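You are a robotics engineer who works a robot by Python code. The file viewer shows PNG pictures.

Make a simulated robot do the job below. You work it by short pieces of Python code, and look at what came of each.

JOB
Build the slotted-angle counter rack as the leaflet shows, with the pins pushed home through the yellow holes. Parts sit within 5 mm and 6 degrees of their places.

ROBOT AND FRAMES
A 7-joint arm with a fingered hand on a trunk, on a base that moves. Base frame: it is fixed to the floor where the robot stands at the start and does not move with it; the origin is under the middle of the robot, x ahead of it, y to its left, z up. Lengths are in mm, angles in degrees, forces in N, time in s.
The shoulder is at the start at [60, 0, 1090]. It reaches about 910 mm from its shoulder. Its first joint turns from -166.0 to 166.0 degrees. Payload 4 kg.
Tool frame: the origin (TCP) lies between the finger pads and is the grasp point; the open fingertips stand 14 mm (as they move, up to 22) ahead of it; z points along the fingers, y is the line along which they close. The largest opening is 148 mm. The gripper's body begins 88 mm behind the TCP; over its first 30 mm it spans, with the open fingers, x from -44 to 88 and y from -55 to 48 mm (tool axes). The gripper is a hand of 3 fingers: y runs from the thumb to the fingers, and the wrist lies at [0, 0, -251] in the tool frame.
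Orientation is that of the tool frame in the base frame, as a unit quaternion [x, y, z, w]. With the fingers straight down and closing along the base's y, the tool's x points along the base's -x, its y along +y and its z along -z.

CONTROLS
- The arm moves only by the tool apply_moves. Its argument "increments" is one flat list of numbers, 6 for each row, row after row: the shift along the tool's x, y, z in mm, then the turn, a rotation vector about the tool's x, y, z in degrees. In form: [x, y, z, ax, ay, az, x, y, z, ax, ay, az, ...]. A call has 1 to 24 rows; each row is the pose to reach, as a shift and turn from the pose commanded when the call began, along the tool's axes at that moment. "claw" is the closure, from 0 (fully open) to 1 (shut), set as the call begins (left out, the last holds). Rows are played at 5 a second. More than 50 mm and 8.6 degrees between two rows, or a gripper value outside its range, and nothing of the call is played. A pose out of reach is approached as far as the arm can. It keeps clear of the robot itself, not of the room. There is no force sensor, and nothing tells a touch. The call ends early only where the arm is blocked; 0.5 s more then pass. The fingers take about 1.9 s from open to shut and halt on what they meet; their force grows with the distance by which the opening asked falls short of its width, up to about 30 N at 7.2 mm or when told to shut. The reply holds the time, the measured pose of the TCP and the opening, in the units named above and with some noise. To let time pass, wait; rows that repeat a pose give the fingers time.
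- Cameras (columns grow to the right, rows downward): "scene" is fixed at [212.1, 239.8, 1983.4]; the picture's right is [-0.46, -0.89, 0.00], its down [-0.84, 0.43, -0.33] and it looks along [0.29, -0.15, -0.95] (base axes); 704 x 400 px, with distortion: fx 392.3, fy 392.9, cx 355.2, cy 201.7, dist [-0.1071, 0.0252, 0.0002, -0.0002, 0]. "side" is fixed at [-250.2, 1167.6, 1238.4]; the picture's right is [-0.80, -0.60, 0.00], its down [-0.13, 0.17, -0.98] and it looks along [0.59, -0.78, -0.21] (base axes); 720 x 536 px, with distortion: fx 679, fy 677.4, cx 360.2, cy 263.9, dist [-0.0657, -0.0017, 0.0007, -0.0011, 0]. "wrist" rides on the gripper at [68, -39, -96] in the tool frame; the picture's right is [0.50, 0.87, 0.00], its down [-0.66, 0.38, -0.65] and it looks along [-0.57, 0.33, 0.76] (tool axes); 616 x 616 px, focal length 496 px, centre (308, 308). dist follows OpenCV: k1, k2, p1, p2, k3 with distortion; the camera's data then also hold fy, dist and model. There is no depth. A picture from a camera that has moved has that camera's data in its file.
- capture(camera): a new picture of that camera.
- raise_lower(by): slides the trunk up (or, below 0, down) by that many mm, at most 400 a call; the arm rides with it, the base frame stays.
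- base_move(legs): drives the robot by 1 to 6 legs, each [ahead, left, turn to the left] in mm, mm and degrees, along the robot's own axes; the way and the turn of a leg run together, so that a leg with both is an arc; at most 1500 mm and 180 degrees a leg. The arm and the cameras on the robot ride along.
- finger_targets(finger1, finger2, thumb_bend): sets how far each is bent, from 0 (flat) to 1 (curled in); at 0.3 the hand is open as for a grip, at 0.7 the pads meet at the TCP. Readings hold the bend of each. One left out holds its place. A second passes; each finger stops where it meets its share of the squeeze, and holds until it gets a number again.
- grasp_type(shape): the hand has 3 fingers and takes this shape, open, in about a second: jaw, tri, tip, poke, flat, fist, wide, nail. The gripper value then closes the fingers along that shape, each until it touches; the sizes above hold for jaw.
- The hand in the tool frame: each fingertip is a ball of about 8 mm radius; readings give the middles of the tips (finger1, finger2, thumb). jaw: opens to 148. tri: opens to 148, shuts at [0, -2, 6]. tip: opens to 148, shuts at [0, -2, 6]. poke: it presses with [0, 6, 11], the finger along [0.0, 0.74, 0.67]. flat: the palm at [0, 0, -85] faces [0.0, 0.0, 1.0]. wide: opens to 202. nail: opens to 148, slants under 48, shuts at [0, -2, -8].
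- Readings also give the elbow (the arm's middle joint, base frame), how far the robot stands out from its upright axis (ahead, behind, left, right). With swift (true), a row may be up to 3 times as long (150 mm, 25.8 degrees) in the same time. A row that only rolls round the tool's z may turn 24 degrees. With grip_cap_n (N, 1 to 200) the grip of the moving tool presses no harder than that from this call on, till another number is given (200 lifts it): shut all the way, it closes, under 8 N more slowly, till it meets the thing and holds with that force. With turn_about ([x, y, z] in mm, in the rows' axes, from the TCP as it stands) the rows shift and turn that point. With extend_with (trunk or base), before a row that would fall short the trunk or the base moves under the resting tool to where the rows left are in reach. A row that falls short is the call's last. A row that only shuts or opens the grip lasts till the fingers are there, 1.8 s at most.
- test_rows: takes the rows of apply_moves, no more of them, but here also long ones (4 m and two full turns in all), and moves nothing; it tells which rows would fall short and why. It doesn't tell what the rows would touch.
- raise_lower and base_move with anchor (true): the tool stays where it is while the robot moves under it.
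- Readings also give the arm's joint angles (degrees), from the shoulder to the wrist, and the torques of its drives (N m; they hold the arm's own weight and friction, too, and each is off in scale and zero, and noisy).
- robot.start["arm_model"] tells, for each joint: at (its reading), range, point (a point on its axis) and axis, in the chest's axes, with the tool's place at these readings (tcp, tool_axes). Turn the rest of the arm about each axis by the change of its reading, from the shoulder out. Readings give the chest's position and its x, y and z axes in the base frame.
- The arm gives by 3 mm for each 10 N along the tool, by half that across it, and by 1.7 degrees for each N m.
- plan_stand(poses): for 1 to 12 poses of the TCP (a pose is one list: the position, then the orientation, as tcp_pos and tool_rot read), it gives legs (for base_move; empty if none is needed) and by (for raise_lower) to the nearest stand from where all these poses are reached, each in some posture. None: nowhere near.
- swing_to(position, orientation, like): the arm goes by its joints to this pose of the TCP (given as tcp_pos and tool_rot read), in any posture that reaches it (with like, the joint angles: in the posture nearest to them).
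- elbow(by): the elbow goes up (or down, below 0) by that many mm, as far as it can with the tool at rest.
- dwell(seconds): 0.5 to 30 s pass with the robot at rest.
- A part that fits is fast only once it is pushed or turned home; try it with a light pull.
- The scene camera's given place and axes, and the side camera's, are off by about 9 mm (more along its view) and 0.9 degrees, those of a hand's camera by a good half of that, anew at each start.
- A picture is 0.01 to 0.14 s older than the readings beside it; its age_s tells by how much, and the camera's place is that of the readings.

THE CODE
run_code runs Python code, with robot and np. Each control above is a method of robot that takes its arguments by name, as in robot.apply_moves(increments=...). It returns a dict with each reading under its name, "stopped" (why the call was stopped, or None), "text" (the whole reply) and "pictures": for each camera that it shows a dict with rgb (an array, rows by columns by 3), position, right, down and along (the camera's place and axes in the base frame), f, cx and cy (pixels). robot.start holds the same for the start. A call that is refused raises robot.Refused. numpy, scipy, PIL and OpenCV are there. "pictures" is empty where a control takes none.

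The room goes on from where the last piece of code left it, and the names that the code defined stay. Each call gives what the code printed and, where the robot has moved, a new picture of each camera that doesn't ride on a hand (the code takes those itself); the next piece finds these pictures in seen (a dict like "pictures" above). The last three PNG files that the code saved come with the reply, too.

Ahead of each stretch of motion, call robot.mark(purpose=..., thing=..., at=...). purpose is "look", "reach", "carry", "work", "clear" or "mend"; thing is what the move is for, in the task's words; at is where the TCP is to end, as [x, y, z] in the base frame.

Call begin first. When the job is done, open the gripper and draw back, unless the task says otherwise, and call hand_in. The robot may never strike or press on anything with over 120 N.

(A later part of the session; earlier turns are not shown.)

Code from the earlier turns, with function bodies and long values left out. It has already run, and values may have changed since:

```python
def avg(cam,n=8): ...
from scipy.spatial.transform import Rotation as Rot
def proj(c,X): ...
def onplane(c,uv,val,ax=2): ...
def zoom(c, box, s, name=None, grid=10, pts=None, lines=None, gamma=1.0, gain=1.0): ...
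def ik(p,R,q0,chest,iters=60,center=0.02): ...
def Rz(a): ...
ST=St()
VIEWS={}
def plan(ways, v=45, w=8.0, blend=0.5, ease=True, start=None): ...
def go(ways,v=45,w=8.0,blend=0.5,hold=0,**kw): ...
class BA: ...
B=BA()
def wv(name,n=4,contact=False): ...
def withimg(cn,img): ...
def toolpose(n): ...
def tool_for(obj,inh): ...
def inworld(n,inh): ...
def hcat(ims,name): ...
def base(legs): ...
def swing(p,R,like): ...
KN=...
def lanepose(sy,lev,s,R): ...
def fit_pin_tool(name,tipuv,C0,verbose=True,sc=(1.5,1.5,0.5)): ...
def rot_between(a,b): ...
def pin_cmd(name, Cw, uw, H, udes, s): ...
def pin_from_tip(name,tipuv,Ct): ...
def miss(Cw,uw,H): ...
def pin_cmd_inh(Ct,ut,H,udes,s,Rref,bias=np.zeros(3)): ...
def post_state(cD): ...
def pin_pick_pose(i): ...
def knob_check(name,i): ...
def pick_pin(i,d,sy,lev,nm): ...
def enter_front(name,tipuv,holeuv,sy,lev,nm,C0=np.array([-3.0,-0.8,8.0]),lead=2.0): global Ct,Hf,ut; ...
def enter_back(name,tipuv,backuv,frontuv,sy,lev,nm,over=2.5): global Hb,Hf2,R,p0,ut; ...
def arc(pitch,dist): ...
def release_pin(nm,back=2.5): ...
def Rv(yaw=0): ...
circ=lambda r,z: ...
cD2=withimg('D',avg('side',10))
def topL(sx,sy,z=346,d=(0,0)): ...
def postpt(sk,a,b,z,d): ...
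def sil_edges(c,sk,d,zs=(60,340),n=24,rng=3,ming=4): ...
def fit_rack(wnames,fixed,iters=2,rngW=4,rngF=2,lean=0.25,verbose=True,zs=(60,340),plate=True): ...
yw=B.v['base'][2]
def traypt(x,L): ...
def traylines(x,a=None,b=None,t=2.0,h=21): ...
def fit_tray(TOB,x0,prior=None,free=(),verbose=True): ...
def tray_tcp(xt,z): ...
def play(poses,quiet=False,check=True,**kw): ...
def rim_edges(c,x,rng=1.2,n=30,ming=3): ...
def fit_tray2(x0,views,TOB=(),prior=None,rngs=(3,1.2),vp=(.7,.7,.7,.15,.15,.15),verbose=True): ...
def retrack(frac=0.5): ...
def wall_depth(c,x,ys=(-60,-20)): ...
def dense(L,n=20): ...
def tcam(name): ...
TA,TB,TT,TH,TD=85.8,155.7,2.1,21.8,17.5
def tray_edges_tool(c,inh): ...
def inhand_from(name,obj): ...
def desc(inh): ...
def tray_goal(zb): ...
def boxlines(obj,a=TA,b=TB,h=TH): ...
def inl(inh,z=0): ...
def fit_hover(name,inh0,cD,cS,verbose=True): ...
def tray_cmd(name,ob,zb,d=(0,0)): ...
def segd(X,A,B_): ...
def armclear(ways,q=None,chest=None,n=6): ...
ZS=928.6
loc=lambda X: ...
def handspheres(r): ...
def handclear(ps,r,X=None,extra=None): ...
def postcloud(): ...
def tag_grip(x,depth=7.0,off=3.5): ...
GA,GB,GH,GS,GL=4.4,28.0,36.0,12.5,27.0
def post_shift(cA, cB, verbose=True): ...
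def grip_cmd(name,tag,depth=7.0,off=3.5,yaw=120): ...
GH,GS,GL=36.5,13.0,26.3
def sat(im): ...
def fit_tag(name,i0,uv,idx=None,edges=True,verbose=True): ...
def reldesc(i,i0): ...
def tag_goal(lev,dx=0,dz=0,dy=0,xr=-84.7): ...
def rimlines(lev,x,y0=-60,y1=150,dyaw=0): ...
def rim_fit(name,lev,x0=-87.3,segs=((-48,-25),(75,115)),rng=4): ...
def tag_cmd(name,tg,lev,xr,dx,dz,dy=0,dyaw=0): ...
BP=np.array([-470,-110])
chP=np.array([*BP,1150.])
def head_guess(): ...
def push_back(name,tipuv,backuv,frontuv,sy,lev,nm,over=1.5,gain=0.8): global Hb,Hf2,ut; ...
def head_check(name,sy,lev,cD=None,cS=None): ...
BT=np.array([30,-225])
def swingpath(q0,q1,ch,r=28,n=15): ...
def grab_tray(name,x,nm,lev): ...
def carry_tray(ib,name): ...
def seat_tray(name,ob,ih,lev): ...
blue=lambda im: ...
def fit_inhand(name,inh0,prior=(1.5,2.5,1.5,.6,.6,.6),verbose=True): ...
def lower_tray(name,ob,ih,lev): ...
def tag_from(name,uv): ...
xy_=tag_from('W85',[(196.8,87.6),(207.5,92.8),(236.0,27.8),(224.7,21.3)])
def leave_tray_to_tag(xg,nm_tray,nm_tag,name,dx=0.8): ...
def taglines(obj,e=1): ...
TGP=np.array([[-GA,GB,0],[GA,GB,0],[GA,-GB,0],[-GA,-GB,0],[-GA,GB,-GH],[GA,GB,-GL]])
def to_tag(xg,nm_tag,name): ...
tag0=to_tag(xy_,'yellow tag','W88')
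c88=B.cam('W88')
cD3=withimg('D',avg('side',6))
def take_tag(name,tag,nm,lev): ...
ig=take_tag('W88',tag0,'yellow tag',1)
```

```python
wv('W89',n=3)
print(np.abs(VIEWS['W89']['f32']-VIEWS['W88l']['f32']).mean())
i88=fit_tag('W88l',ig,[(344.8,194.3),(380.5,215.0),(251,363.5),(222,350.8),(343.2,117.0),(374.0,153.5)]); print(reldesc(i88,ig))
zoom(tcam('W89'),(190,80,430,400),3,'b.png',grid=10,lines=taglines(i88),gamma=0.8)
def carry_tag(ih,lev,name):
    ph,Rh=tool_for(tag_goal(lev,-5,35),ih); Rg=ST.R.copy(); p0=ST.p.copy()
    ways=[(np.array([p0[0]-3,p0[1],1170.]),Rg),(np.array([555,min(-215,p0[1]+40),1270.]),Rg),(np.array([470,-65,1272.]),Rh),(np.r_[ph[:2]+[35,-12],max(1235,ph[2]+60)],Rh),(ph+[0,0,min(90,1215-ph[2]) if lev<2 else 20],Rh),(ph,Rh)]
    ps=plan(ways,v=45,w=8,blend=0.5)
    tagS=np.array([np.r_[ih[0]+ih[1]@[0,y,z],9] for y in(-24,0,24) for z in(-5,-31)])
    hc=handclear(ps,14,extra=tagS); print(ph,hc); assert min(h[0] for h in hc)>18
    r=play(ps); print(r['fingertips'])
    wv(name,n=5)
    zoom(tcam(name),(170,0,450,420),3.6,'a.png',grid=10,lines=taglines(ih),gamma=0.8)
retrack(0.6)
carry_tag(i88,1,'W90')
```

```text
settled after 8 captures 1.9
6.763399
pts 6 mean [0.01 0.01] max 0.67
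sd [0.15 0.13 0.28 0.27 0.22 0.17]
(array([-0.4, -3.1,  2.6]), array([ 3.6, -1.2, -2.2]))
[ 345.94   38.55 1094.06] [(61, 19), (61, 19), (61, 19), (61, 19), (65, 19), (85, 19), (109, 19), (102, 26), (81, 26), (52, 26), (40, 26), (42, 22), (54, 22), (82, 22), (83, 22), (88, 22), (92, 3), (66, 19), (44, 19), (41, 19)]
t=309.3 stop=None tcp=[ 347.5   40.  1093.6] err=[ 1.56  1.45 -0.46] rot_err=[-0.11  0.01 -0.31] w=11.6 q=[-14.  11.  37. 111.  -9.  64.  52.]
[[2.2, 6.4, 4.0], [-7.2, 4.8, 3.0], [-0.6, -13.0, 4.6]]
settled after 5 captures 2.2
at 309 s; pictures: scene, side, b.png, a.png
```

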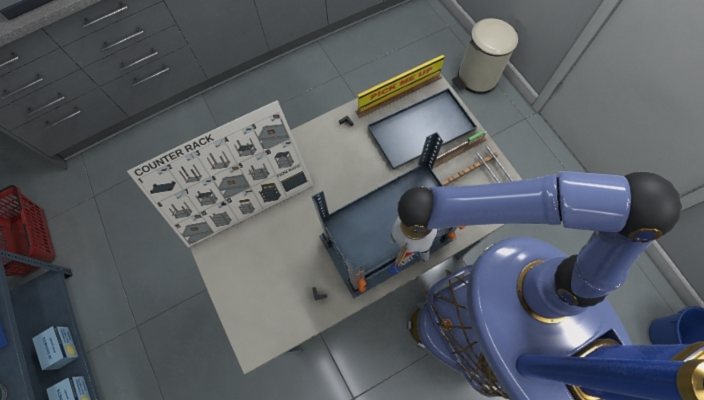

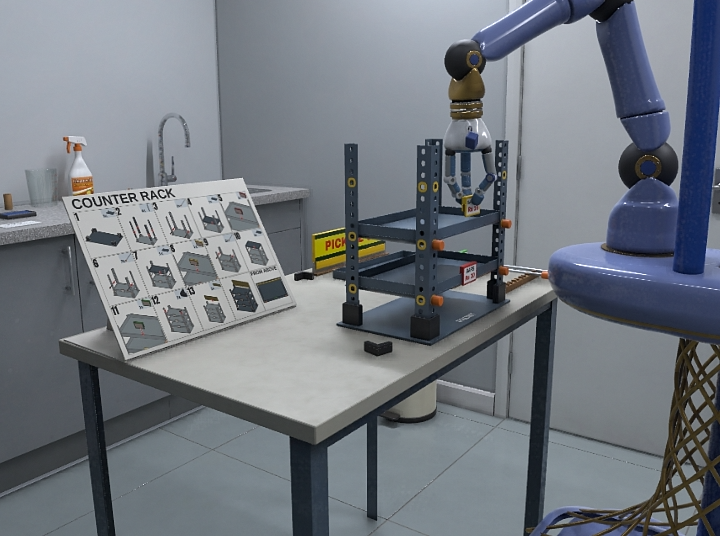

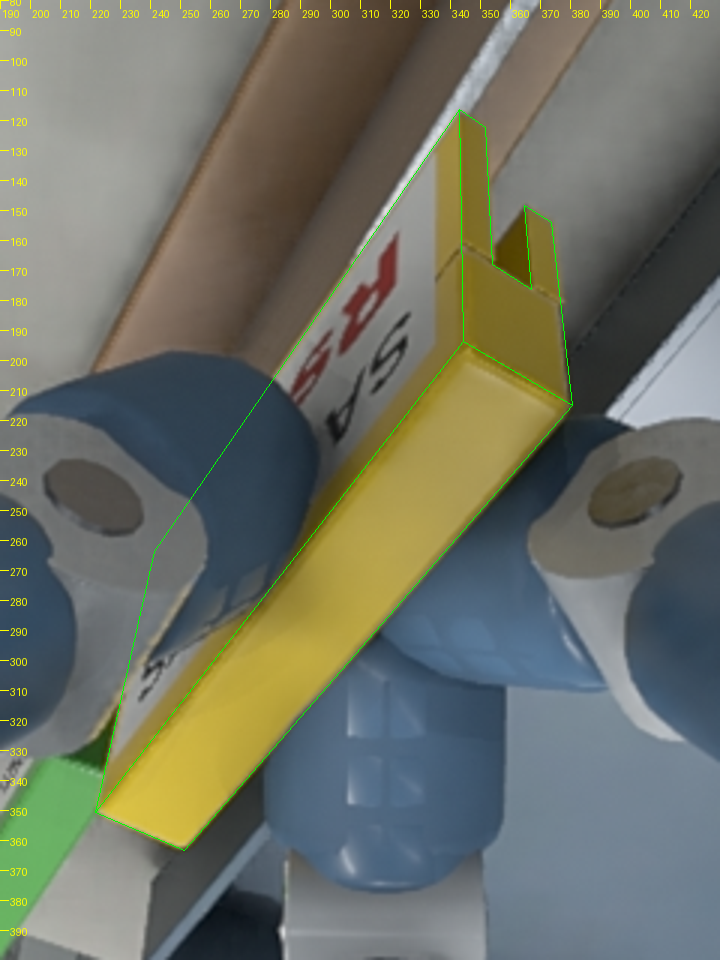

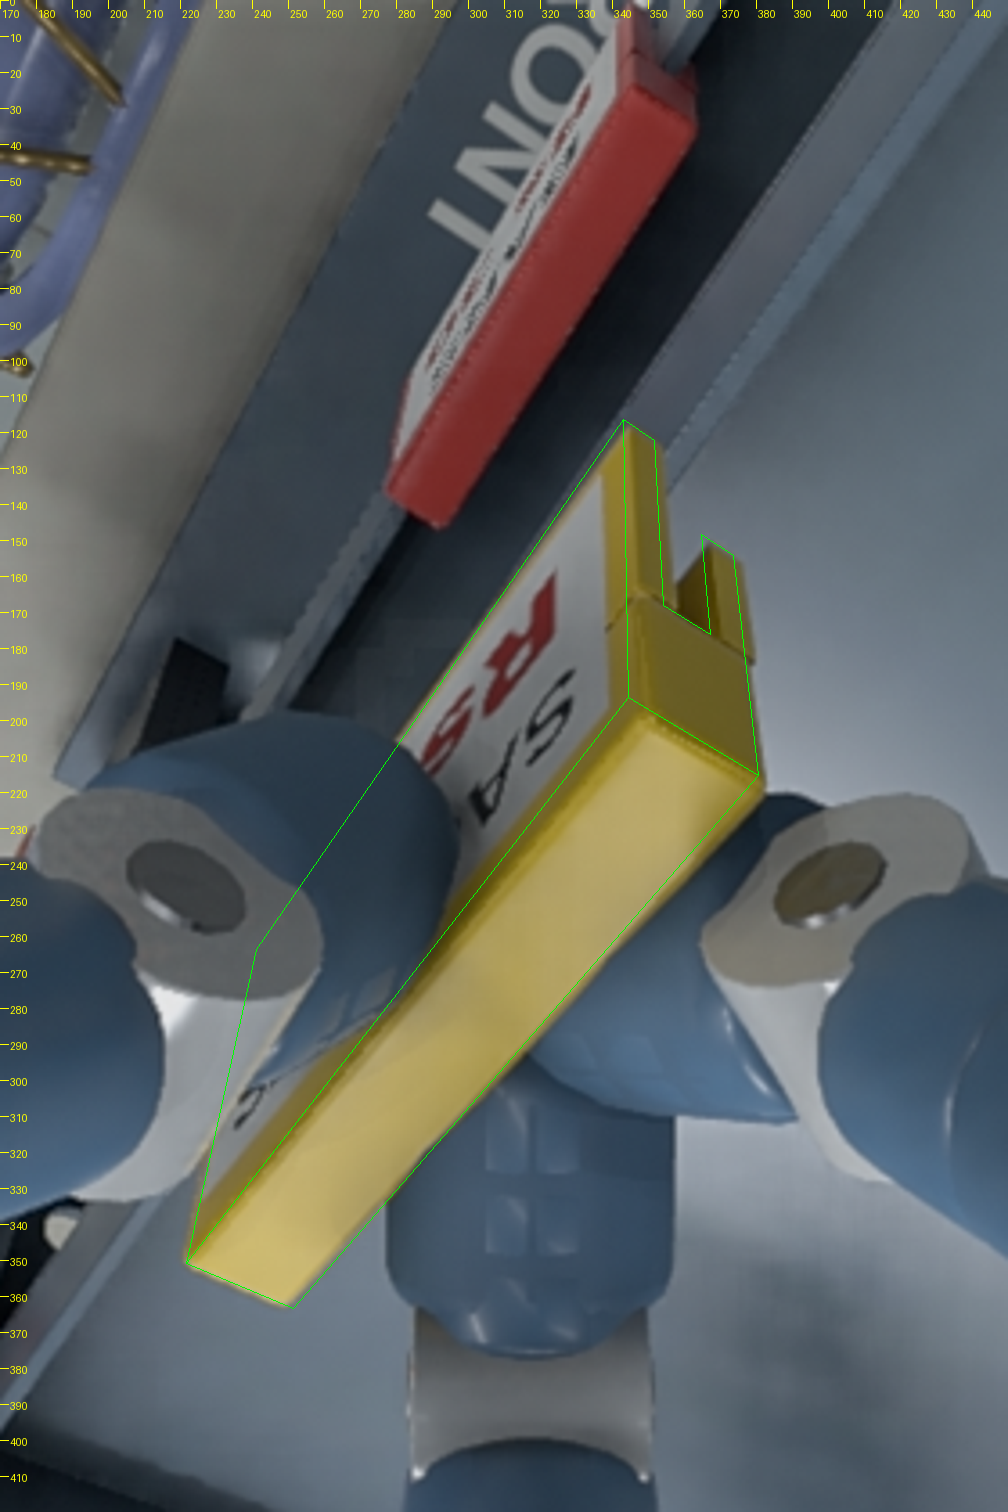

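```python
i90=fit_tag('W90',i88,[(347.2,197.3),(383.0,219.0),(250.3,363.7),(221.3,351.0),(344.8,118.3),(375.8,156.0)]); print(reldesc(i90,i88))
print(proj(B.cam('W90'),rimlines(1,-87,-150,60)[0]))
xr,dyw=rim_fit('W90',1,x0=-87,segs=((25,48),(-135,-100)),rng=6)
tg=inworld('W90',i90)
print('tag now',Rz(yw).T@(tg[0]-tag_goal(1,0,0,0,xr+1.15)[0]),np.degrees(Rot.from_matrix(Rz(yw).T@tg[1]).as_rotvec()))
c=B.cam('W90')
a=zoom(c,(340,0,450,130),7,None,grid=10,gamma=0.7,lines=rimlines(1,xr,-150,60,dyw)); b=zoom(c,(140,310,250,440),7,None,grid=10,gamma=0.7,lines=rimlines(1,xr,-150,60,dyw)); hcat([a,b],'a.png')
# where the red tag and the tray's right end are, seen from this side
X=np.array([onplane(c,u,ZS+TH+GS) for u in[(345.5,25.5),(364,35.5),(292,147),(276,137.5)]]); print('red tag centre',Rz(yw).T@(X.mean(0)-tag_goal(0)[0]))
```

```text
pts 6 mean [0. 0.] max 0.34
sd [0.14 0.12 0.27 0.27 0.2  0.17]
(array([ 0.3, -0.2,  0.2]), array([ 0.4,  0.4, -0.9]))
[[143.33 419.38]
 [165.25 388.57]
 [191.04 352.31]
 [221.86 309.  ]
 [259.3  256.37]
 [305.77 191.04]
 [364.98 107.81]
 [443.02  -1.88]]
[-86.6 -86.1 -86.2 -86.9 -86.6 -86.7 -86.7 -86.7 -86.7 -86.7]
[-84.6 -84.9 -85.  -85.1 -85.1 -85.1 -85.1 -85.2 -85.3 -85.3]
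rim outer face at -86.3 yaw 0.58
tag now [-3.45  0.52 34.98] [ 0.32  0.4  -1.02]
red tag centre [-0.71 -1.47  0.  ]
at 309 s; pictures: a.png
```

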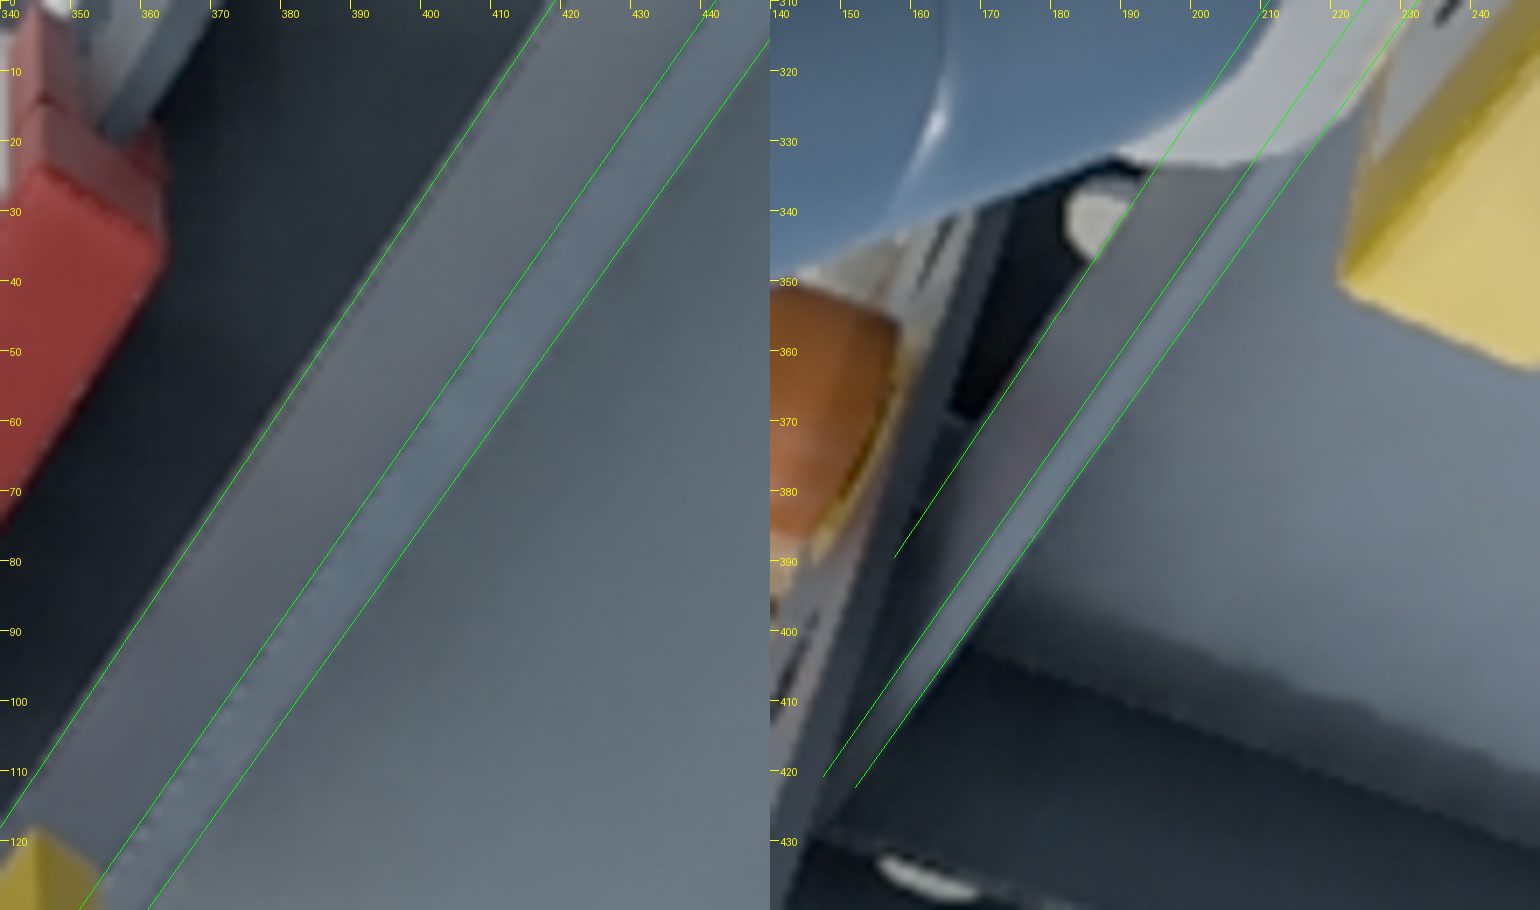

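```python
robot.mark(purpose='work',thing='clip the yellow tag on the tray rim',at=list(np.round(tag_cmd('W90',tg,1,xr,0,0)[0])))
ps=[tag_cmd('W90',tg,1,xr,dx,dz,dyaw=dyw,dy=-0.5) for dx,dz in[(-3.2,29),(-2.8,22),(-2,18),(-0.5,17),(0.6,17)]]
r=play(ps); print(r['fingertips'])
wv('W91',n=4)
zoom(tcam('W91'),(200,40,440,380),4,'a.png',grid=10,lines=taglines(i90),gamma=0.8)
xr2,dyw2=rim_fit('W91',1,x0=xr,segs=((30,48),(-135,-100)),rng=5)
tg2=inworld('W91',i90); g=tag_goal(1,0,0,0,xr2+1.15)
for y in(-28,28): print('slot mouth centre rel. rim centre',((Rz(yw+dyw2)).T@(tg2[0]+tg2[1]@[0,y,-GL]-g[0]+[0,0,GS])).round(2))
```

```text
t=310.6 stop=None tcp=[ 350.    38.5 1075.8] err=[ 0.01  0.79 -0.29] rot_err=[-0.02 -0.1  -0.18] w=11.6 q=[-15.  13.  37. 113. -11.  61.  52.]
[[2.2, 6.4, 4.0], [-7.2, 4.8, 3.0], [-0.6, -13.0, 4.6]]
settled after 13 captures 11.3
[-86.4 -86.2 -86.3 -86.2 -86.3 -86.2 -86.3]
[-84.3 -84.4 -84.6 -84.7 -84.6 -84.7 -84.7 -84.7 -84.8 -84.8]
rim outer face at -85.88 yaw 0.58
slot mouth centre rel. rim centre [ -0.54 -28.81   3.76]
slot mouth centre rel. rim centre [-0.6  27.19  3.8 ]
at 311 s; pictures: scene, side, a.png
```

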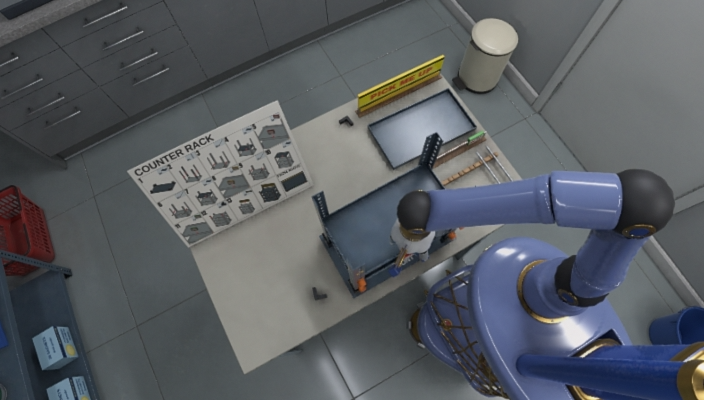

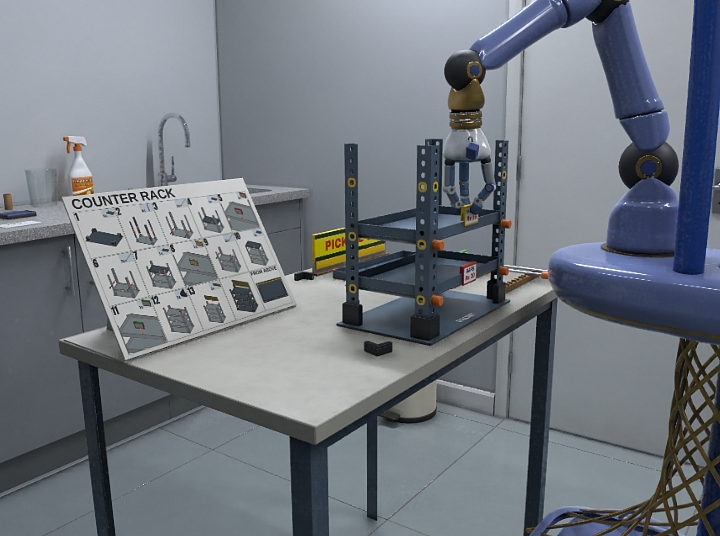

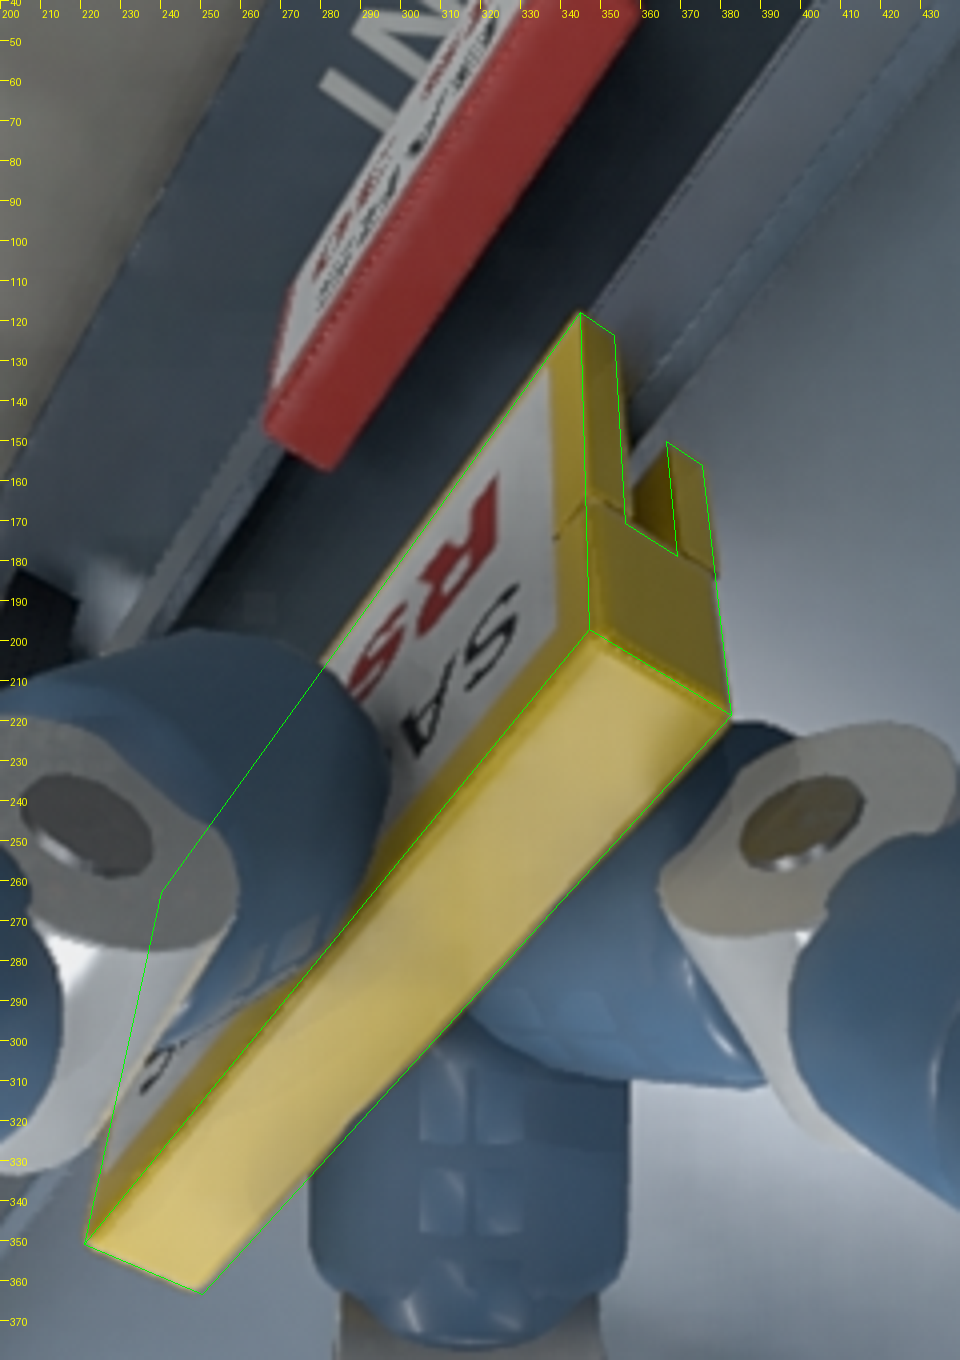

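```python
tq0=np.array(ST.last['joint torques'])
ps=[tag_cmd('W91',tg2,1,xr2,dx,dz,dyaw=dyw2,dy=-0.5) for dx,dz in[(0.4,16),(0.4,13),(0.4,10),(0.4,6),(0.4,2),(0.5,-0.5),(0.5,-2)]]
r=play(ps); print(r['fingertips'],np.array(r['joint torques'])-tq0)
wv('W92',n=4,contact=True)
zoom(tcam('W92'),(200,40,440,380),4,'a.png',grid=10,lines=taglines(i90),gamma=0.8)
cD3=withimg('D',avg('side',6)); post_shift(cD2,cD3)
zoom(cD3,(445,190,495,245),16,'b.png',gamma=0.7,grid=5,lines=taglines(tag_goal(1))[1:2])
```

```text
t=312.2 stop=None tcp=[ 351.8   38.9 1059.3] err=[0.73 0.83 2.29] rot_err=[ 0.03 -0.16 -0.12] w=11.9 q=[-15.  14.  36. 114. -12.  58.  53.]
[[3.0, 5.6, 4.1], [-7.2, 4.8, 3.0], [-0.6, -13.0, 4.6]] [-0.17  3.78 -0.33  4.06 -0.03 -0.42  0.07]
settled after 5 captures 3.1
(-1, -1) [[0.4, 0.1], [0.3, 0.0], [0.0, 0.0]]
(-1, 1) [[0.2], [0.0], [0.4]]
(1, -1) [[-7.1], [0.0, -1.1], [-0.7, -1.3]]
(1, 1) [[-0.5, 0.6], [-0.3, -0.2], [-1.4, -1.0]]
at 312 s; pictures: scene, side, a.png, b.png
```

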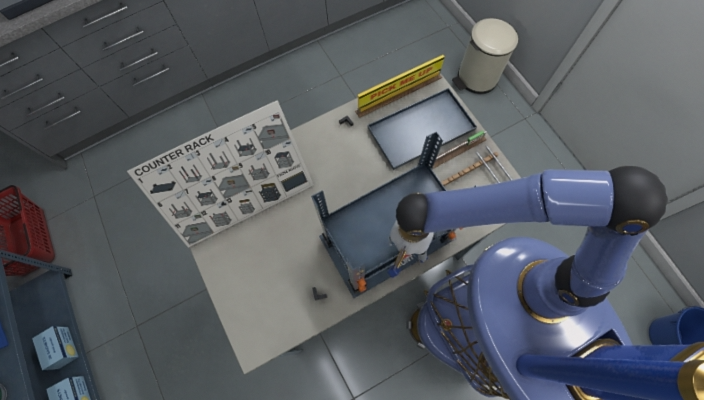

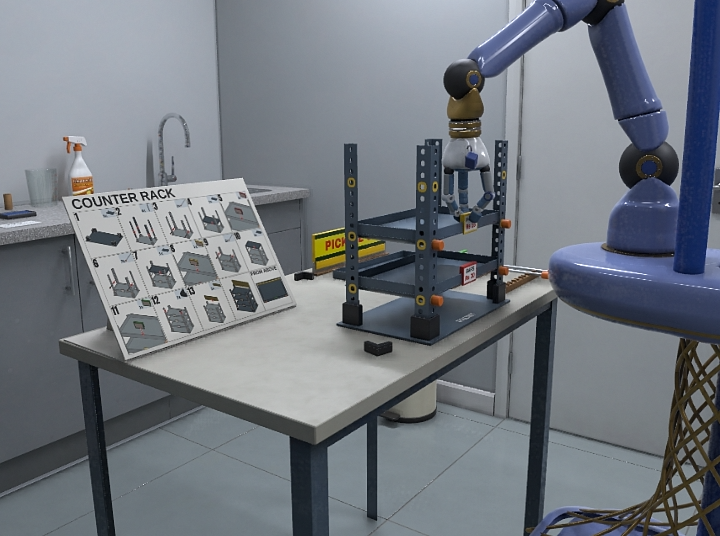

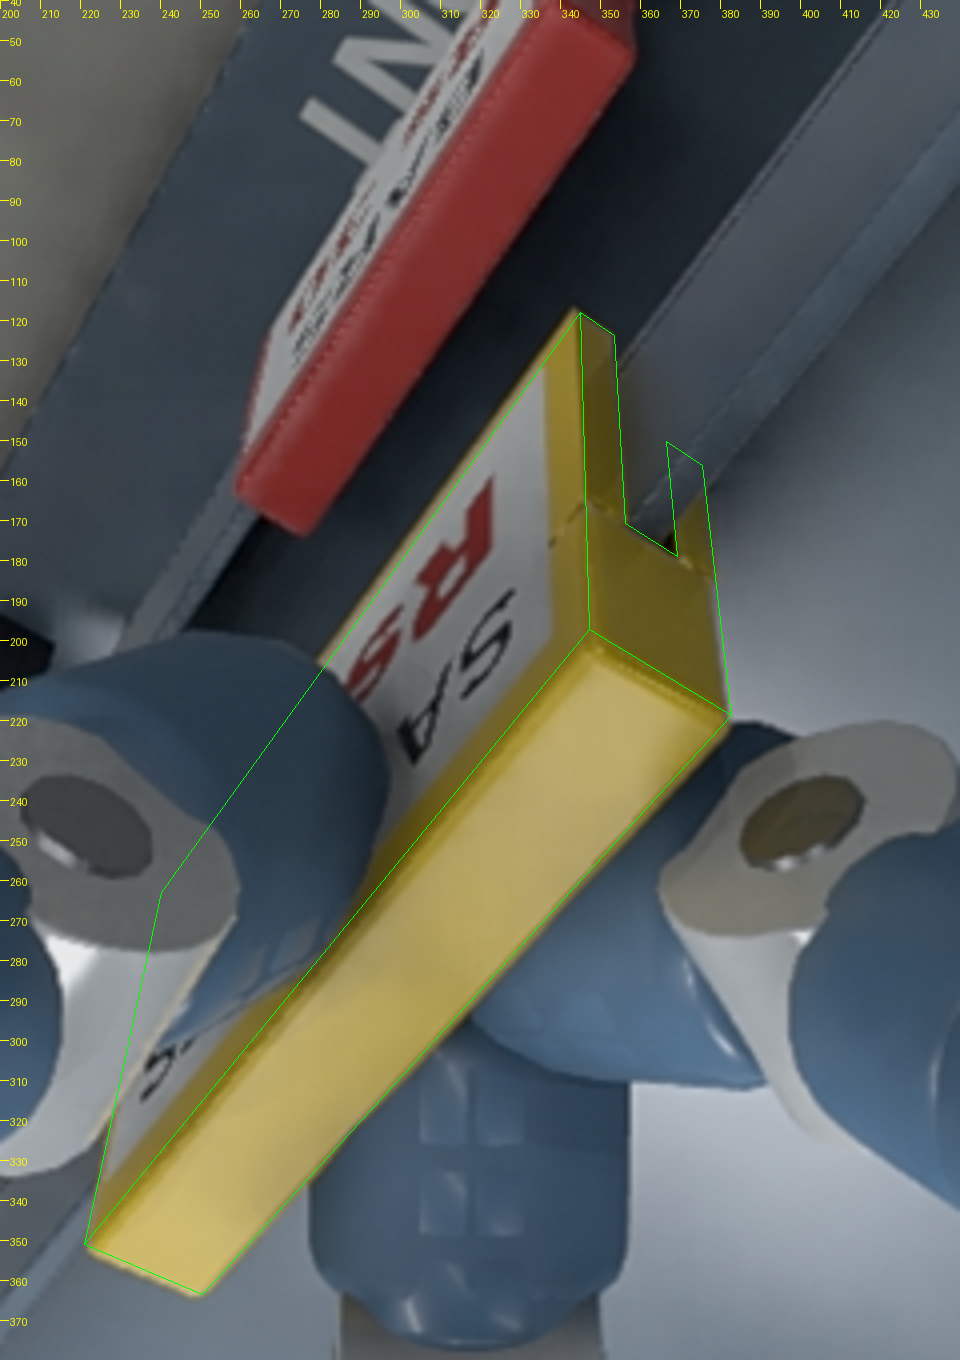

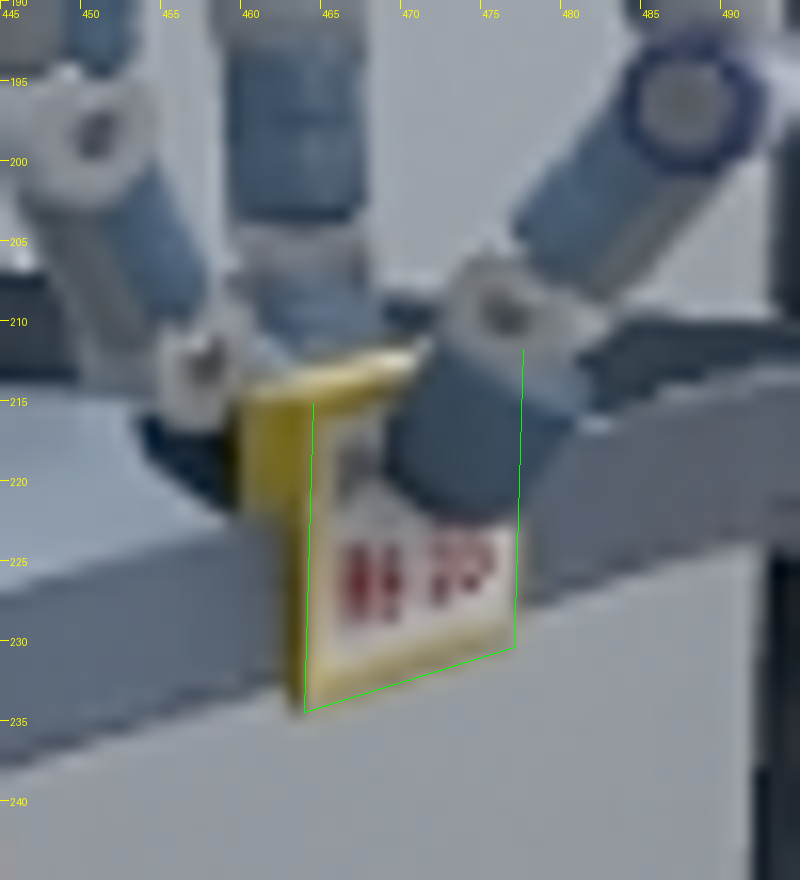

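```python
def release_tag(nm,lev,name):
    p0=ST.p.copy(); R0=ST.R.copy()
    robot.mark(purpose='clear',thing=nm,at=list(np.round(p0+[0,0,50])))
    r=play([(p0+[-0.8,0,1],R0),(p0+[-1,0,1.5],R0),(p0+[-1,0,1.5],R0),(p0+[-1,0,4],R0),(p0+[-1,0,14],R0),(p0+[-3,0,32],R0),(p0+[-8,0,48],R0)],claw=0.78); print(r['fingertips'])
    wv(name,n=4); zoom(B.cam(name),(180,0,440,330),3.5,'a.png',grid=20,lines=taglines(tag_goal(lev)),gamma=0.8)
    cD=withimg('D',avg('side',6)); post_shift(cD2,cD); zoom(cD,(335,130,520,345),6,'b.png',gamma=0.7,grid=10); return r
r=release_tag('yellow tag',1,'W93')
pp,Rp=pin_pick_pose(4); pa=pp-Rp[:,2]*110+[0,0,10]
qa,e,er,P=ik(pa,Rp,[30,62,6,100,-32,-56,64],chP); print(pa,qa,e)
_=swingpath(np.array(r['joint angles']),qa,chP,r=82)
```

```text
t=314.1 stop=None tcp=[ 343.1   38.  1103.8] err=[ 0.03 -0.07 -1.21] rot_err=[ 0.27 -0.23 -0.2 ] w=44.7 q=[-14.   9.  37. 111.  -8.  65.  50.]
[[26.4, 14.4, 6.4], [-25.4, 15.5, 5.9], [0.0, -29.4, 5.7]]
settled after 11 captures 3.6
(-1, -1) [[0.3, 0.5], [0.8, 0.3], [-0.5, 0.4]]
(-1, 1) [[0.2], [0.0], [0.9]]
(1, -1) [[], [0.0, -0.7], [0.0, -1.0]]
(1, 1) [[-0.3, 0.6], [-0.2, 0.0], [-1.3, -0.3]]
[ 226.84 -351.04  913.97] [ 37.26  63.12   6.71  95.89 -41.29 -53.76  69.49] 1.2710574864626038e-13
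[[-157.0, 157.0, 1106.0], [-40.0, 147.0, 1071.0], [70.0, 103.0, 1039.0], [162.0, 29.0, 1010.0], [227.0, -64.0, 983.0], [259.0, -166.0, 958.0], [258.0, -265.0, 935.0], [227.0, -351.0, 914.0]]
[(443, 15), (385, 0), (319, 0), (256, 0), (200, 0), (157, 0), (142, 0), (133, 5), (75, 0), (34, 0), (36, 0), (81, 0), (121, 10), (154, 10), (193, 10)]
at 314 s; pictures: scene, side, a.png, b.png
```

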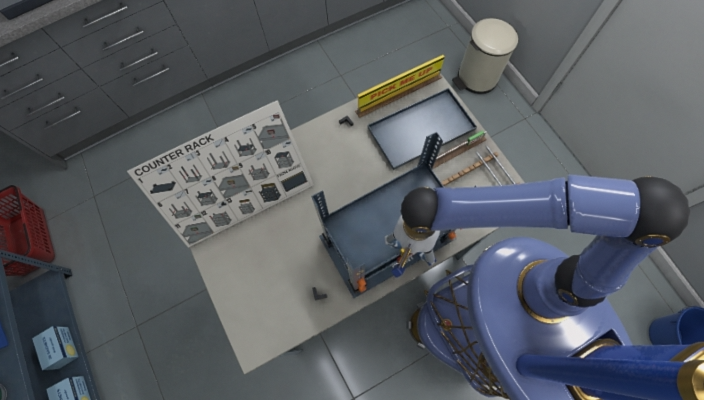

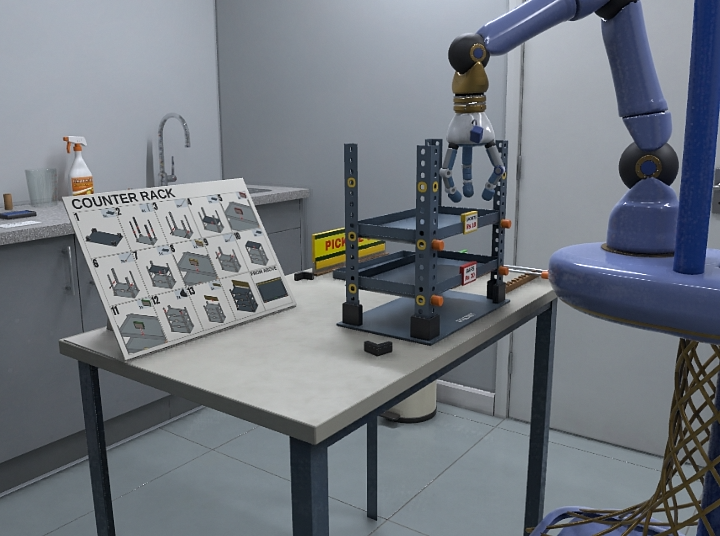

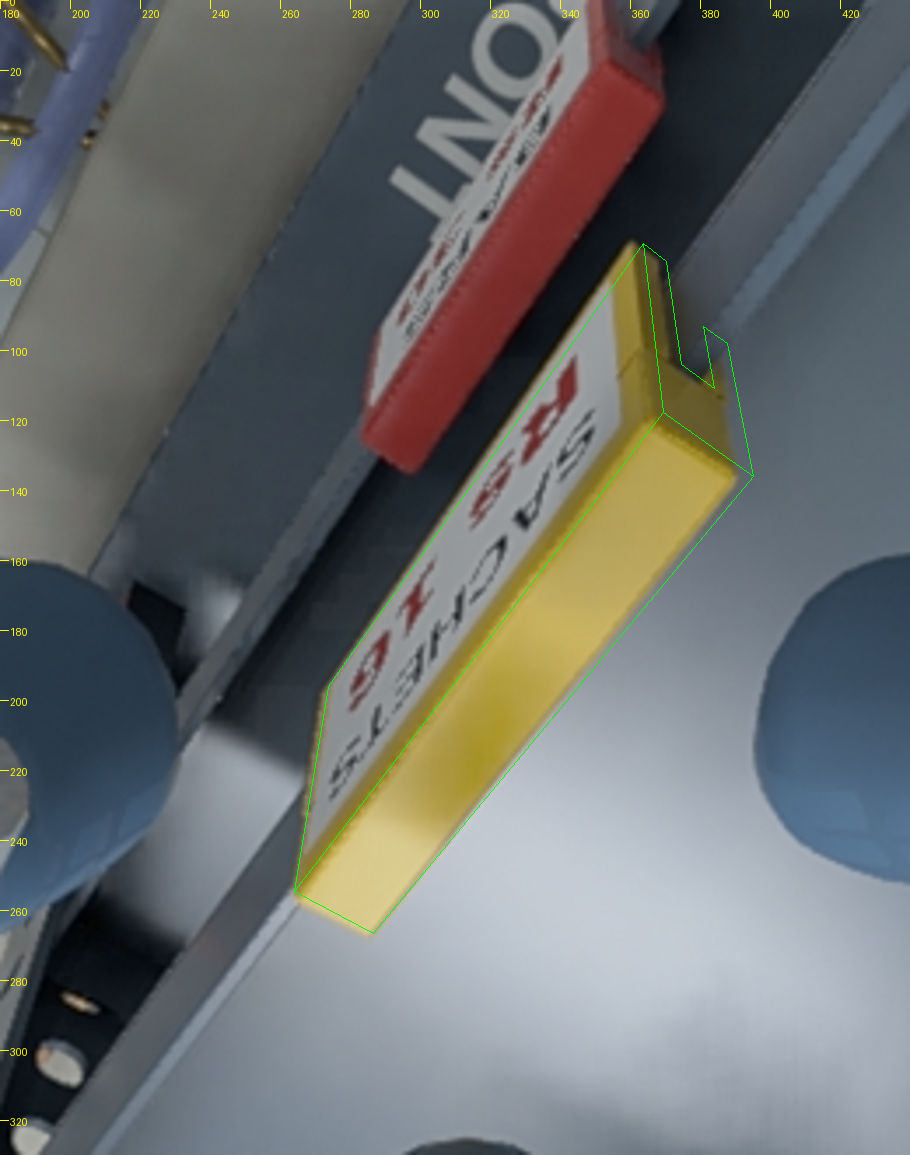

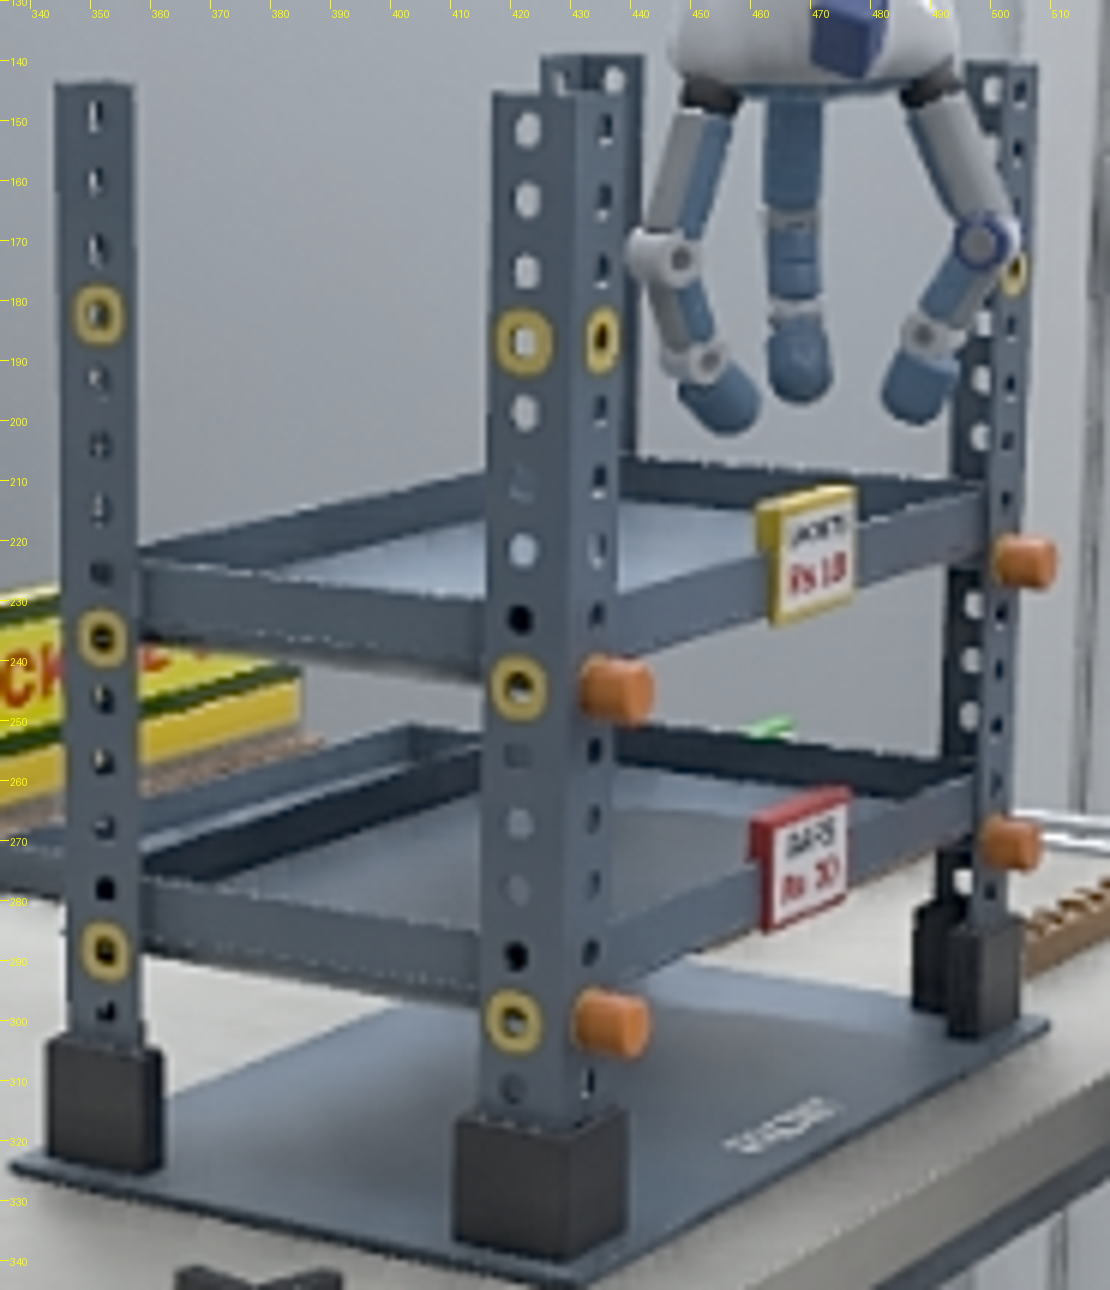

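```python
import inspect
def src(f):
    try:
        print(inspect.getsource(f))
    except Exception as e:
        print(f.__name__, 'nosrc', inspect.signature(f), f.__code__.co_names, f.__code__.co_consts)
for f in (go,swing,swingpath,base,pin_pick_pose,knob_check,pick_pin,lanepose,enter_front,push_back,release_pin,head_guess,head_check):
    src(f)
print(ST.p, np.round(ST.R,3), BP, BT)
print(KN)
```

```text
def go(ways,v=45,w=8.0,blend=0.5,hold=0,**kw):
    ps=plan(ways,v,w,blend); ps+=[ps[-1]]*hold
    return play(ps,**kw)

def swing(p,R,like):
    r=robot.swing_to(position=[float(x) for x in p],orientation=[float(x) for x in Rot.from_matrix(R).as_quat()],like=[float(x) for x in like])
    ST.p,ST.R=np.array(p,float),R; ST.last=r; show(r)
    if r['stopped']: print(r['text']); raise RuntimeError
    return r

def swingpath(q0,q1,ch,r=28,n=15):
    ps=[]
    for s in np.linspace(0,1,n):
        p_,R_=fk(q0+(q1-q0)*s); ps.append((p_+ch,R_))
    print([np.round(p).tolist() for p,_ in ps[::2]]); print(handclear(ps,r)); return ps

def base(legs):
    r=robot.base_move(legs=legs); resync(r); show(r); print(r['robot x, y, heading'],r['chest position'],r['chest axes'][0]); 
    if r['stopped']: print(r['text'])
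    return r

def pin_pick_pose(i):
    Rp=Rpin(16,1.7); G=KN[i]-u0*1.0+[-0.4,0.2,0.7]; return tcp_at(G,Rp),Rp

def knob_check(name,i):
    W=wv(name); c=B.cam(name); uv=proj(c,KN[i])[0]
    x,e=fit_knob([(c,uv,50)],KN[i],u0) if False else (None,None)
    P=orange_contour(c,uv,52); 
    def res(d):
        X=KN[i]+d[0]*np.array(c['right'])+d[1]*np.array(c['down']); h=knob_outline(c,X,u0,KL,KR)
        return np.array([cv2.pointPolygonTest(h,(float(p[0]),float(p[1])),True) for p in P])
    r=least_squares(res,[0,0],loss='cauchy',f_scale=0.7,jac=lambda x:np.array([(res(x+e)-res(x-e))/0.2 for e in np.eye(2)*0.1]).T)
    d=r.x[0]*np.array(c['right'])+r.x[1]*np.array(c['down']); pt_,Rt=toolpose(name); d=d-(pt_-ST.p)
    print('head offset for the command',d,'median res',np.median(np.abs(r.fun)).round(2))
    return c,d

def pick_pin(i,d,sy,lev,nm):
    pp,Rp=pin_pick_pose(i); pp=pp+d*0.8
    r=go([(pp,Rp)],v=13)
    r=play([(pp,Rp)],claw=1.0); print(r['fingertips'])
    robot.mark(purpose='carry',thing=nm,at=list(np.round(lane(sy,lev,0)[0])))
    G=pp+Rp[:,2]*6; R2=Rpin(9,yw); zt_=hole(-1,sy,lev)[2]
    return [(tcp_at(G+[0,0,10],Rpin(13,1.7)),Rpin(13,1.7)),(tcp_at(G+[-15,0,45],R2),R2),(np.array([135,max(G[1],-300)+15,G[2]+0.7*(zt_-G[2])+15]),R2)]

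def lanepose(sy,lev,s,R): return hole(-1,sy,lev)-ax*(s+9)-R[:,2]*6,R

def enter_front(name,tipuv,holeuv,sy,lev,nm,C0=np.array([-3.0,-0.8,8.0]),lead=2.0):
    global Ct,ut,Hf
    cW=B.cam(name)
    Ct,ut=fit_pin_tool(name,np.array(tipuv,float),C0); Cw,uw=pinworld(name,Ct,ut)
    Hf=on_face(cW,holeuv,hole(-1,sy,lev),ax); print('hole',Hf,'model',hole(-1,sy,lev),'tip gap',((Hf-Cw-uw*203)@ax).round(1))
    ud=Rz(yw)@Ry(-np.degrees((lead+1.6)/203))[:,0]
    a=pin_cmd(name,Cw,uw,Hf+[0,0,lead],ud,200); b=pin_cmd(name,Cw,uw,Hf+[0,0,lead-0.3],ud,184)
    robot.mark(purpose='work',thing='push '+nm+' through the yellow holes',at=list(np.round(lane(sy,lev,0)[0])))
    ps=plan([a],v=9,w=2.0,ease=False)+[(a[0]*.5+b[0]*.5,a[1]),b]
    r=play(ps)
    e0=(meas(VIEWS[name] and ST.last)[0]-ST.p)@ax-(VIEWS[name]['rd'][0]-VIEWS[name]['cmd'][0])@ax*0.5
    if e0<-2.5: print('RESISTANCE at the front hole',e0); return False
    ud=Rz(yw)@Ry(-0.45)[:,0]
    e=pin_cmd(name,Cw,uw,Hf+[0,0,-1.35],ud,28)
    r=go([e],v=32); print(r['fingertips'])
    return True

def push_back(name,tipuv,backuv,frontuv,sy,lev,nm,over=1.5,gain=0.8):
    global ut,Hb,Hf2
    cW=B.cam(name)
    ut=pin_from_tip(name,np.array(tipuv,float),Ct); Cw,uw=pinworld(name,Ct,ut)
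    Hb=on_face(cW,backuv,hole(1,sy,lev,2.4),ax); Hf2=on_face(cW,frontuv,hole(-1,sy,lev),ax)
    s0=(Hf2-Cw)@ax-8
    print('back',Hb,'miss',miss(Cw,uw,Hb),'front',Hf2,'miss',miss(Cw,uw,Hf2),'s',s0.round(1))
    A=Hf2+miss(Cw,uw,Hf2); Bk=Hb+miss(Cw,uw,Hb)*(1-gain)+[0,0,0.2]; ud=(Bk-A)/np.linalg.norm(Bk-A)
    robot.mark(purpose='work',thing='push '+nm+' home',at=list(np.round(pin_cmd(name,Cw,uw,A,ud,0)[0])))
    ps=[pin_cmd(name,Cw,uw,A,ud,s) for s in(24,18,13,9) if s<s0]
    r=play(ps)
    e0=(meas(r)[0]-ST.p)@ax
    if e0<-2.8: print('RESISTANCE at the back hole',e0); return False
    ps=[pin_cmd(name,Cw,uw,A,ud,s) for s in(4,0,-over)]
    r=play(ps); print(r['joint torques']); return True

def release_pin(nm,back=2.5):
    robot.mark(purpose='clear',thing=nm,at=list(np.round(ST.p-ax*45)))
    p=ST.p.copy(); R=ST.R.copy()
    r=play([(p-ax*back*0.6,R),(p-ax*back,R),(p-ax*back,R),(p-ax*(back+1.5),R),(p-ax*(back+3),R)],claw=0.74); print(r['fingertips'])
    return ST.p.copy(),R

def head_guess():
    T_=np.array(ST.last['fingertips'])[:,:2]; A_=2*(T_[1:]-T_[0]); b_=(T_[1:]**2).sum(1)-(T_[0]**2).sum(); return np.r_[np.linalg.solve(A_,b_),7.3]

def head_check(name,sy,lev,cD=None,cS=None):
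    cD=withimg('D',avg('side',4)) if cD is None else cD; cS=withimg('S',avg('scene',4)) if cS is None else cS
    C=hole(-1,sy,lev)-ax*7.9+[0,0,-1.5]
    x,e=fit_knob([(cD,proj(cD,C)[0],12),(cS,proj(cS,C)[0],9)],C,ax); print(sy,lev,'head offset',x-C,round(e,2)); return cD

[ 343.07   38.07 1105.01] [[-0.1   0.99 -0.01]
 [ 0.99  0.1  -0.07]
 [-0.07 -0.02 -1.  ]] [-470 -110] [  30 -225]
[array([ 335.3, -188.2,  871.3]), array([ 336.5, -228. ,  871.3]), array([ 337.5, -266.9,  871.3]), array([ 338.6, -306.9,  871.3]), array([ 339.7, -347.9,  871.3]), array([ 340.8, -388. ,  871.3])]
at 314 s; pictures: none, as the robot has not moved
```

```python
q0=np.array(ST.last['joint angles']); 
pp,Rp=pin_pick_pose(4); print(pp)
for back in (110,150,190):
    pa=pp-Rp[:,2]*back+[0,0,10]
    qa,e,er,P=ik(pa,Rp,np.array([37,63,7,96,-41,-54,69.]),chP); print(back,np.round(pa),np.round(qa),round(e,1),round(er,1))
    ps=swingpath(q0,qa,chP,r=80,n=21)
print(ST.last['robot x, y, heading'])
```

```text
[ 332.54 -347.9   873.65]
110 [ 227. -351.  914.] [ 39.  63.   9.  96. -42. -53.  68.] 0.0 0.0
[[-157.0, 157.0, 1106.0], [-76.0, 154.0, 1081.0], [5.0, 133.0, 1058.0], [79.0, 97.0, 1036.0], [145.0, 47.0, 1016.0], [197.0, -15.0, 996.0], [235.0, -83.0, 978.0], [256.0, -154.0, 961.0], [262.0, -225.0, 944.0], [251.0, -292.0, 929.0], [227.0, -351.0, 914.0]]
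[(443, 15), (406, 0), (360, 0), (315, 0), (271, 0), (230, 0), (193, 0), (163, 0), (146, 0), (146, 0), (134, 5), (94, 0), (57, 0), (35, 0), (33, 0), (55, 0), (90, 0), (119, 10), (140, 10), (166, 10), (194, 10)]
150 [ 188. -352.  925.] [ 42.  59.   8. 104. -43. -57.  66.] 0.0 0.0
[[-157.0, 157.0, 1106.0], [-77.0, 149.0, 1079.0], [1.0, 125.0, 1055.0], [72.0, 86.0, 1032.0], [133.0, 34.0, 1012.0], [180.0, -27.0, 993.0], [213.0, -94.0, 976.0], [229.0, -164.0, 961.0], [230.0, -232.0, 947.0], [216.0, -295.0, 935.0], [188.0, -352.0, 925.0]]
[(443, 15), (407, 0), (361, 0), (317, 0), (275, 0), (236, 0), (202, 0), (176, 0), (162, 0), (164, 0), (140, 0), (103, 0), (73, 0), (61, 0), (61, 0), (80, 0), (111, 0), (145, 0), (170, 10), (194, 10), (220, 10)]
190 [ 150. -353.  936.] [ 45.  56.   8. 112. -45. -60.  65.] 0.0 0.0
[[-157.0, 157.0, 1106.0], [-77.0, 145.0, 1078.0], [-2.0, 117.0, 1052.0], [66.0, 75.0, 1029.0], [122.0, 21.0, 1008.0], [164.0, -41.0, 990.0], [191.0, -107.0, 975.0], [203.0, -175.0, 961.0], [199.0, -240.0, 950.0], [181.0, -300.0, 942.0], [150.0, -353.0, 936.0]]
[(443, 15), (407, 0), (361, 0), (318, 0), (278, 0), (241, 0), (210, 0), (188, 0), (179, 0), (181, 0), (144, 0), (112, 0), (91, 0), (85, 0), (89, 0), (108, 0), (136, 0), (169, 0), (203, 10), (225, 10), (250, 10)]
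[31.3, -232.0, -0.0]
at 314 s; pictures: none, as the robot has not moved
```

```python
pp,Rp=pin_pick_pose(4)
pa=pp-Rp[:,2]*150+[0,0,10]; qa,e,er,P=ik(pa,Rp,np.array([37,63,7,96,-41,-54,69.]),chP)
robot.mark(purpose='reach',thing='right top pin',at=list(np.round(pp)))
xy=ST.last['robot x, y, heading']
r=base([[float(BP[0]-xy[0]),float(BP[1]-xy[1]),0]])
r=robot.grasp_type(shape='tri'); ST.last=r
r=swing(pa,Rp,qa)
r=go([(pp-Rp[:,2]*32+[0,0,2],Rp)],v=13,claw=0.84)
c,d=knob_check('W94',4)
zoom(c,(150,150,470,470),2,'k.png',pts=[KN[4]])
```

```text
t=317.5 stop=None tcp=[-159.   160.7 1103.9] err=[0. 0. 0.] rot_err=[0. 0. 0.] w=44.7 q=[-14.   9.  37. 111.  -8.  65.  50.]
[-472.0, -106.4, 0.4] [-470.5, -108.7, 1148.4] [1.0, 0.0052, -0.0005]
t=321.9 stop=None tcp=[ 188.8 -352.   925.7] err=[0.39 0.18 0.7 ] rot_err=[-0.12  0.12 -0.27] w=146.9 q=[ 43.  59.   9. 104. -43. -56.  66.]
t=324.6 stop=None tcp=[ 302.4 -348.5  884.9] err=[0.61 0.31 0.43] rot_err=[-0.1   0.16 -0.11] w=23.4 q=[ 35.  74.  12.  75. -43. -42.  72.]
settled after 2 captures 1.7
head offset for the command [-1.4  -0.64 -1.06] median res 0.32
at 325 s; pictures: scene, side, k.png
```

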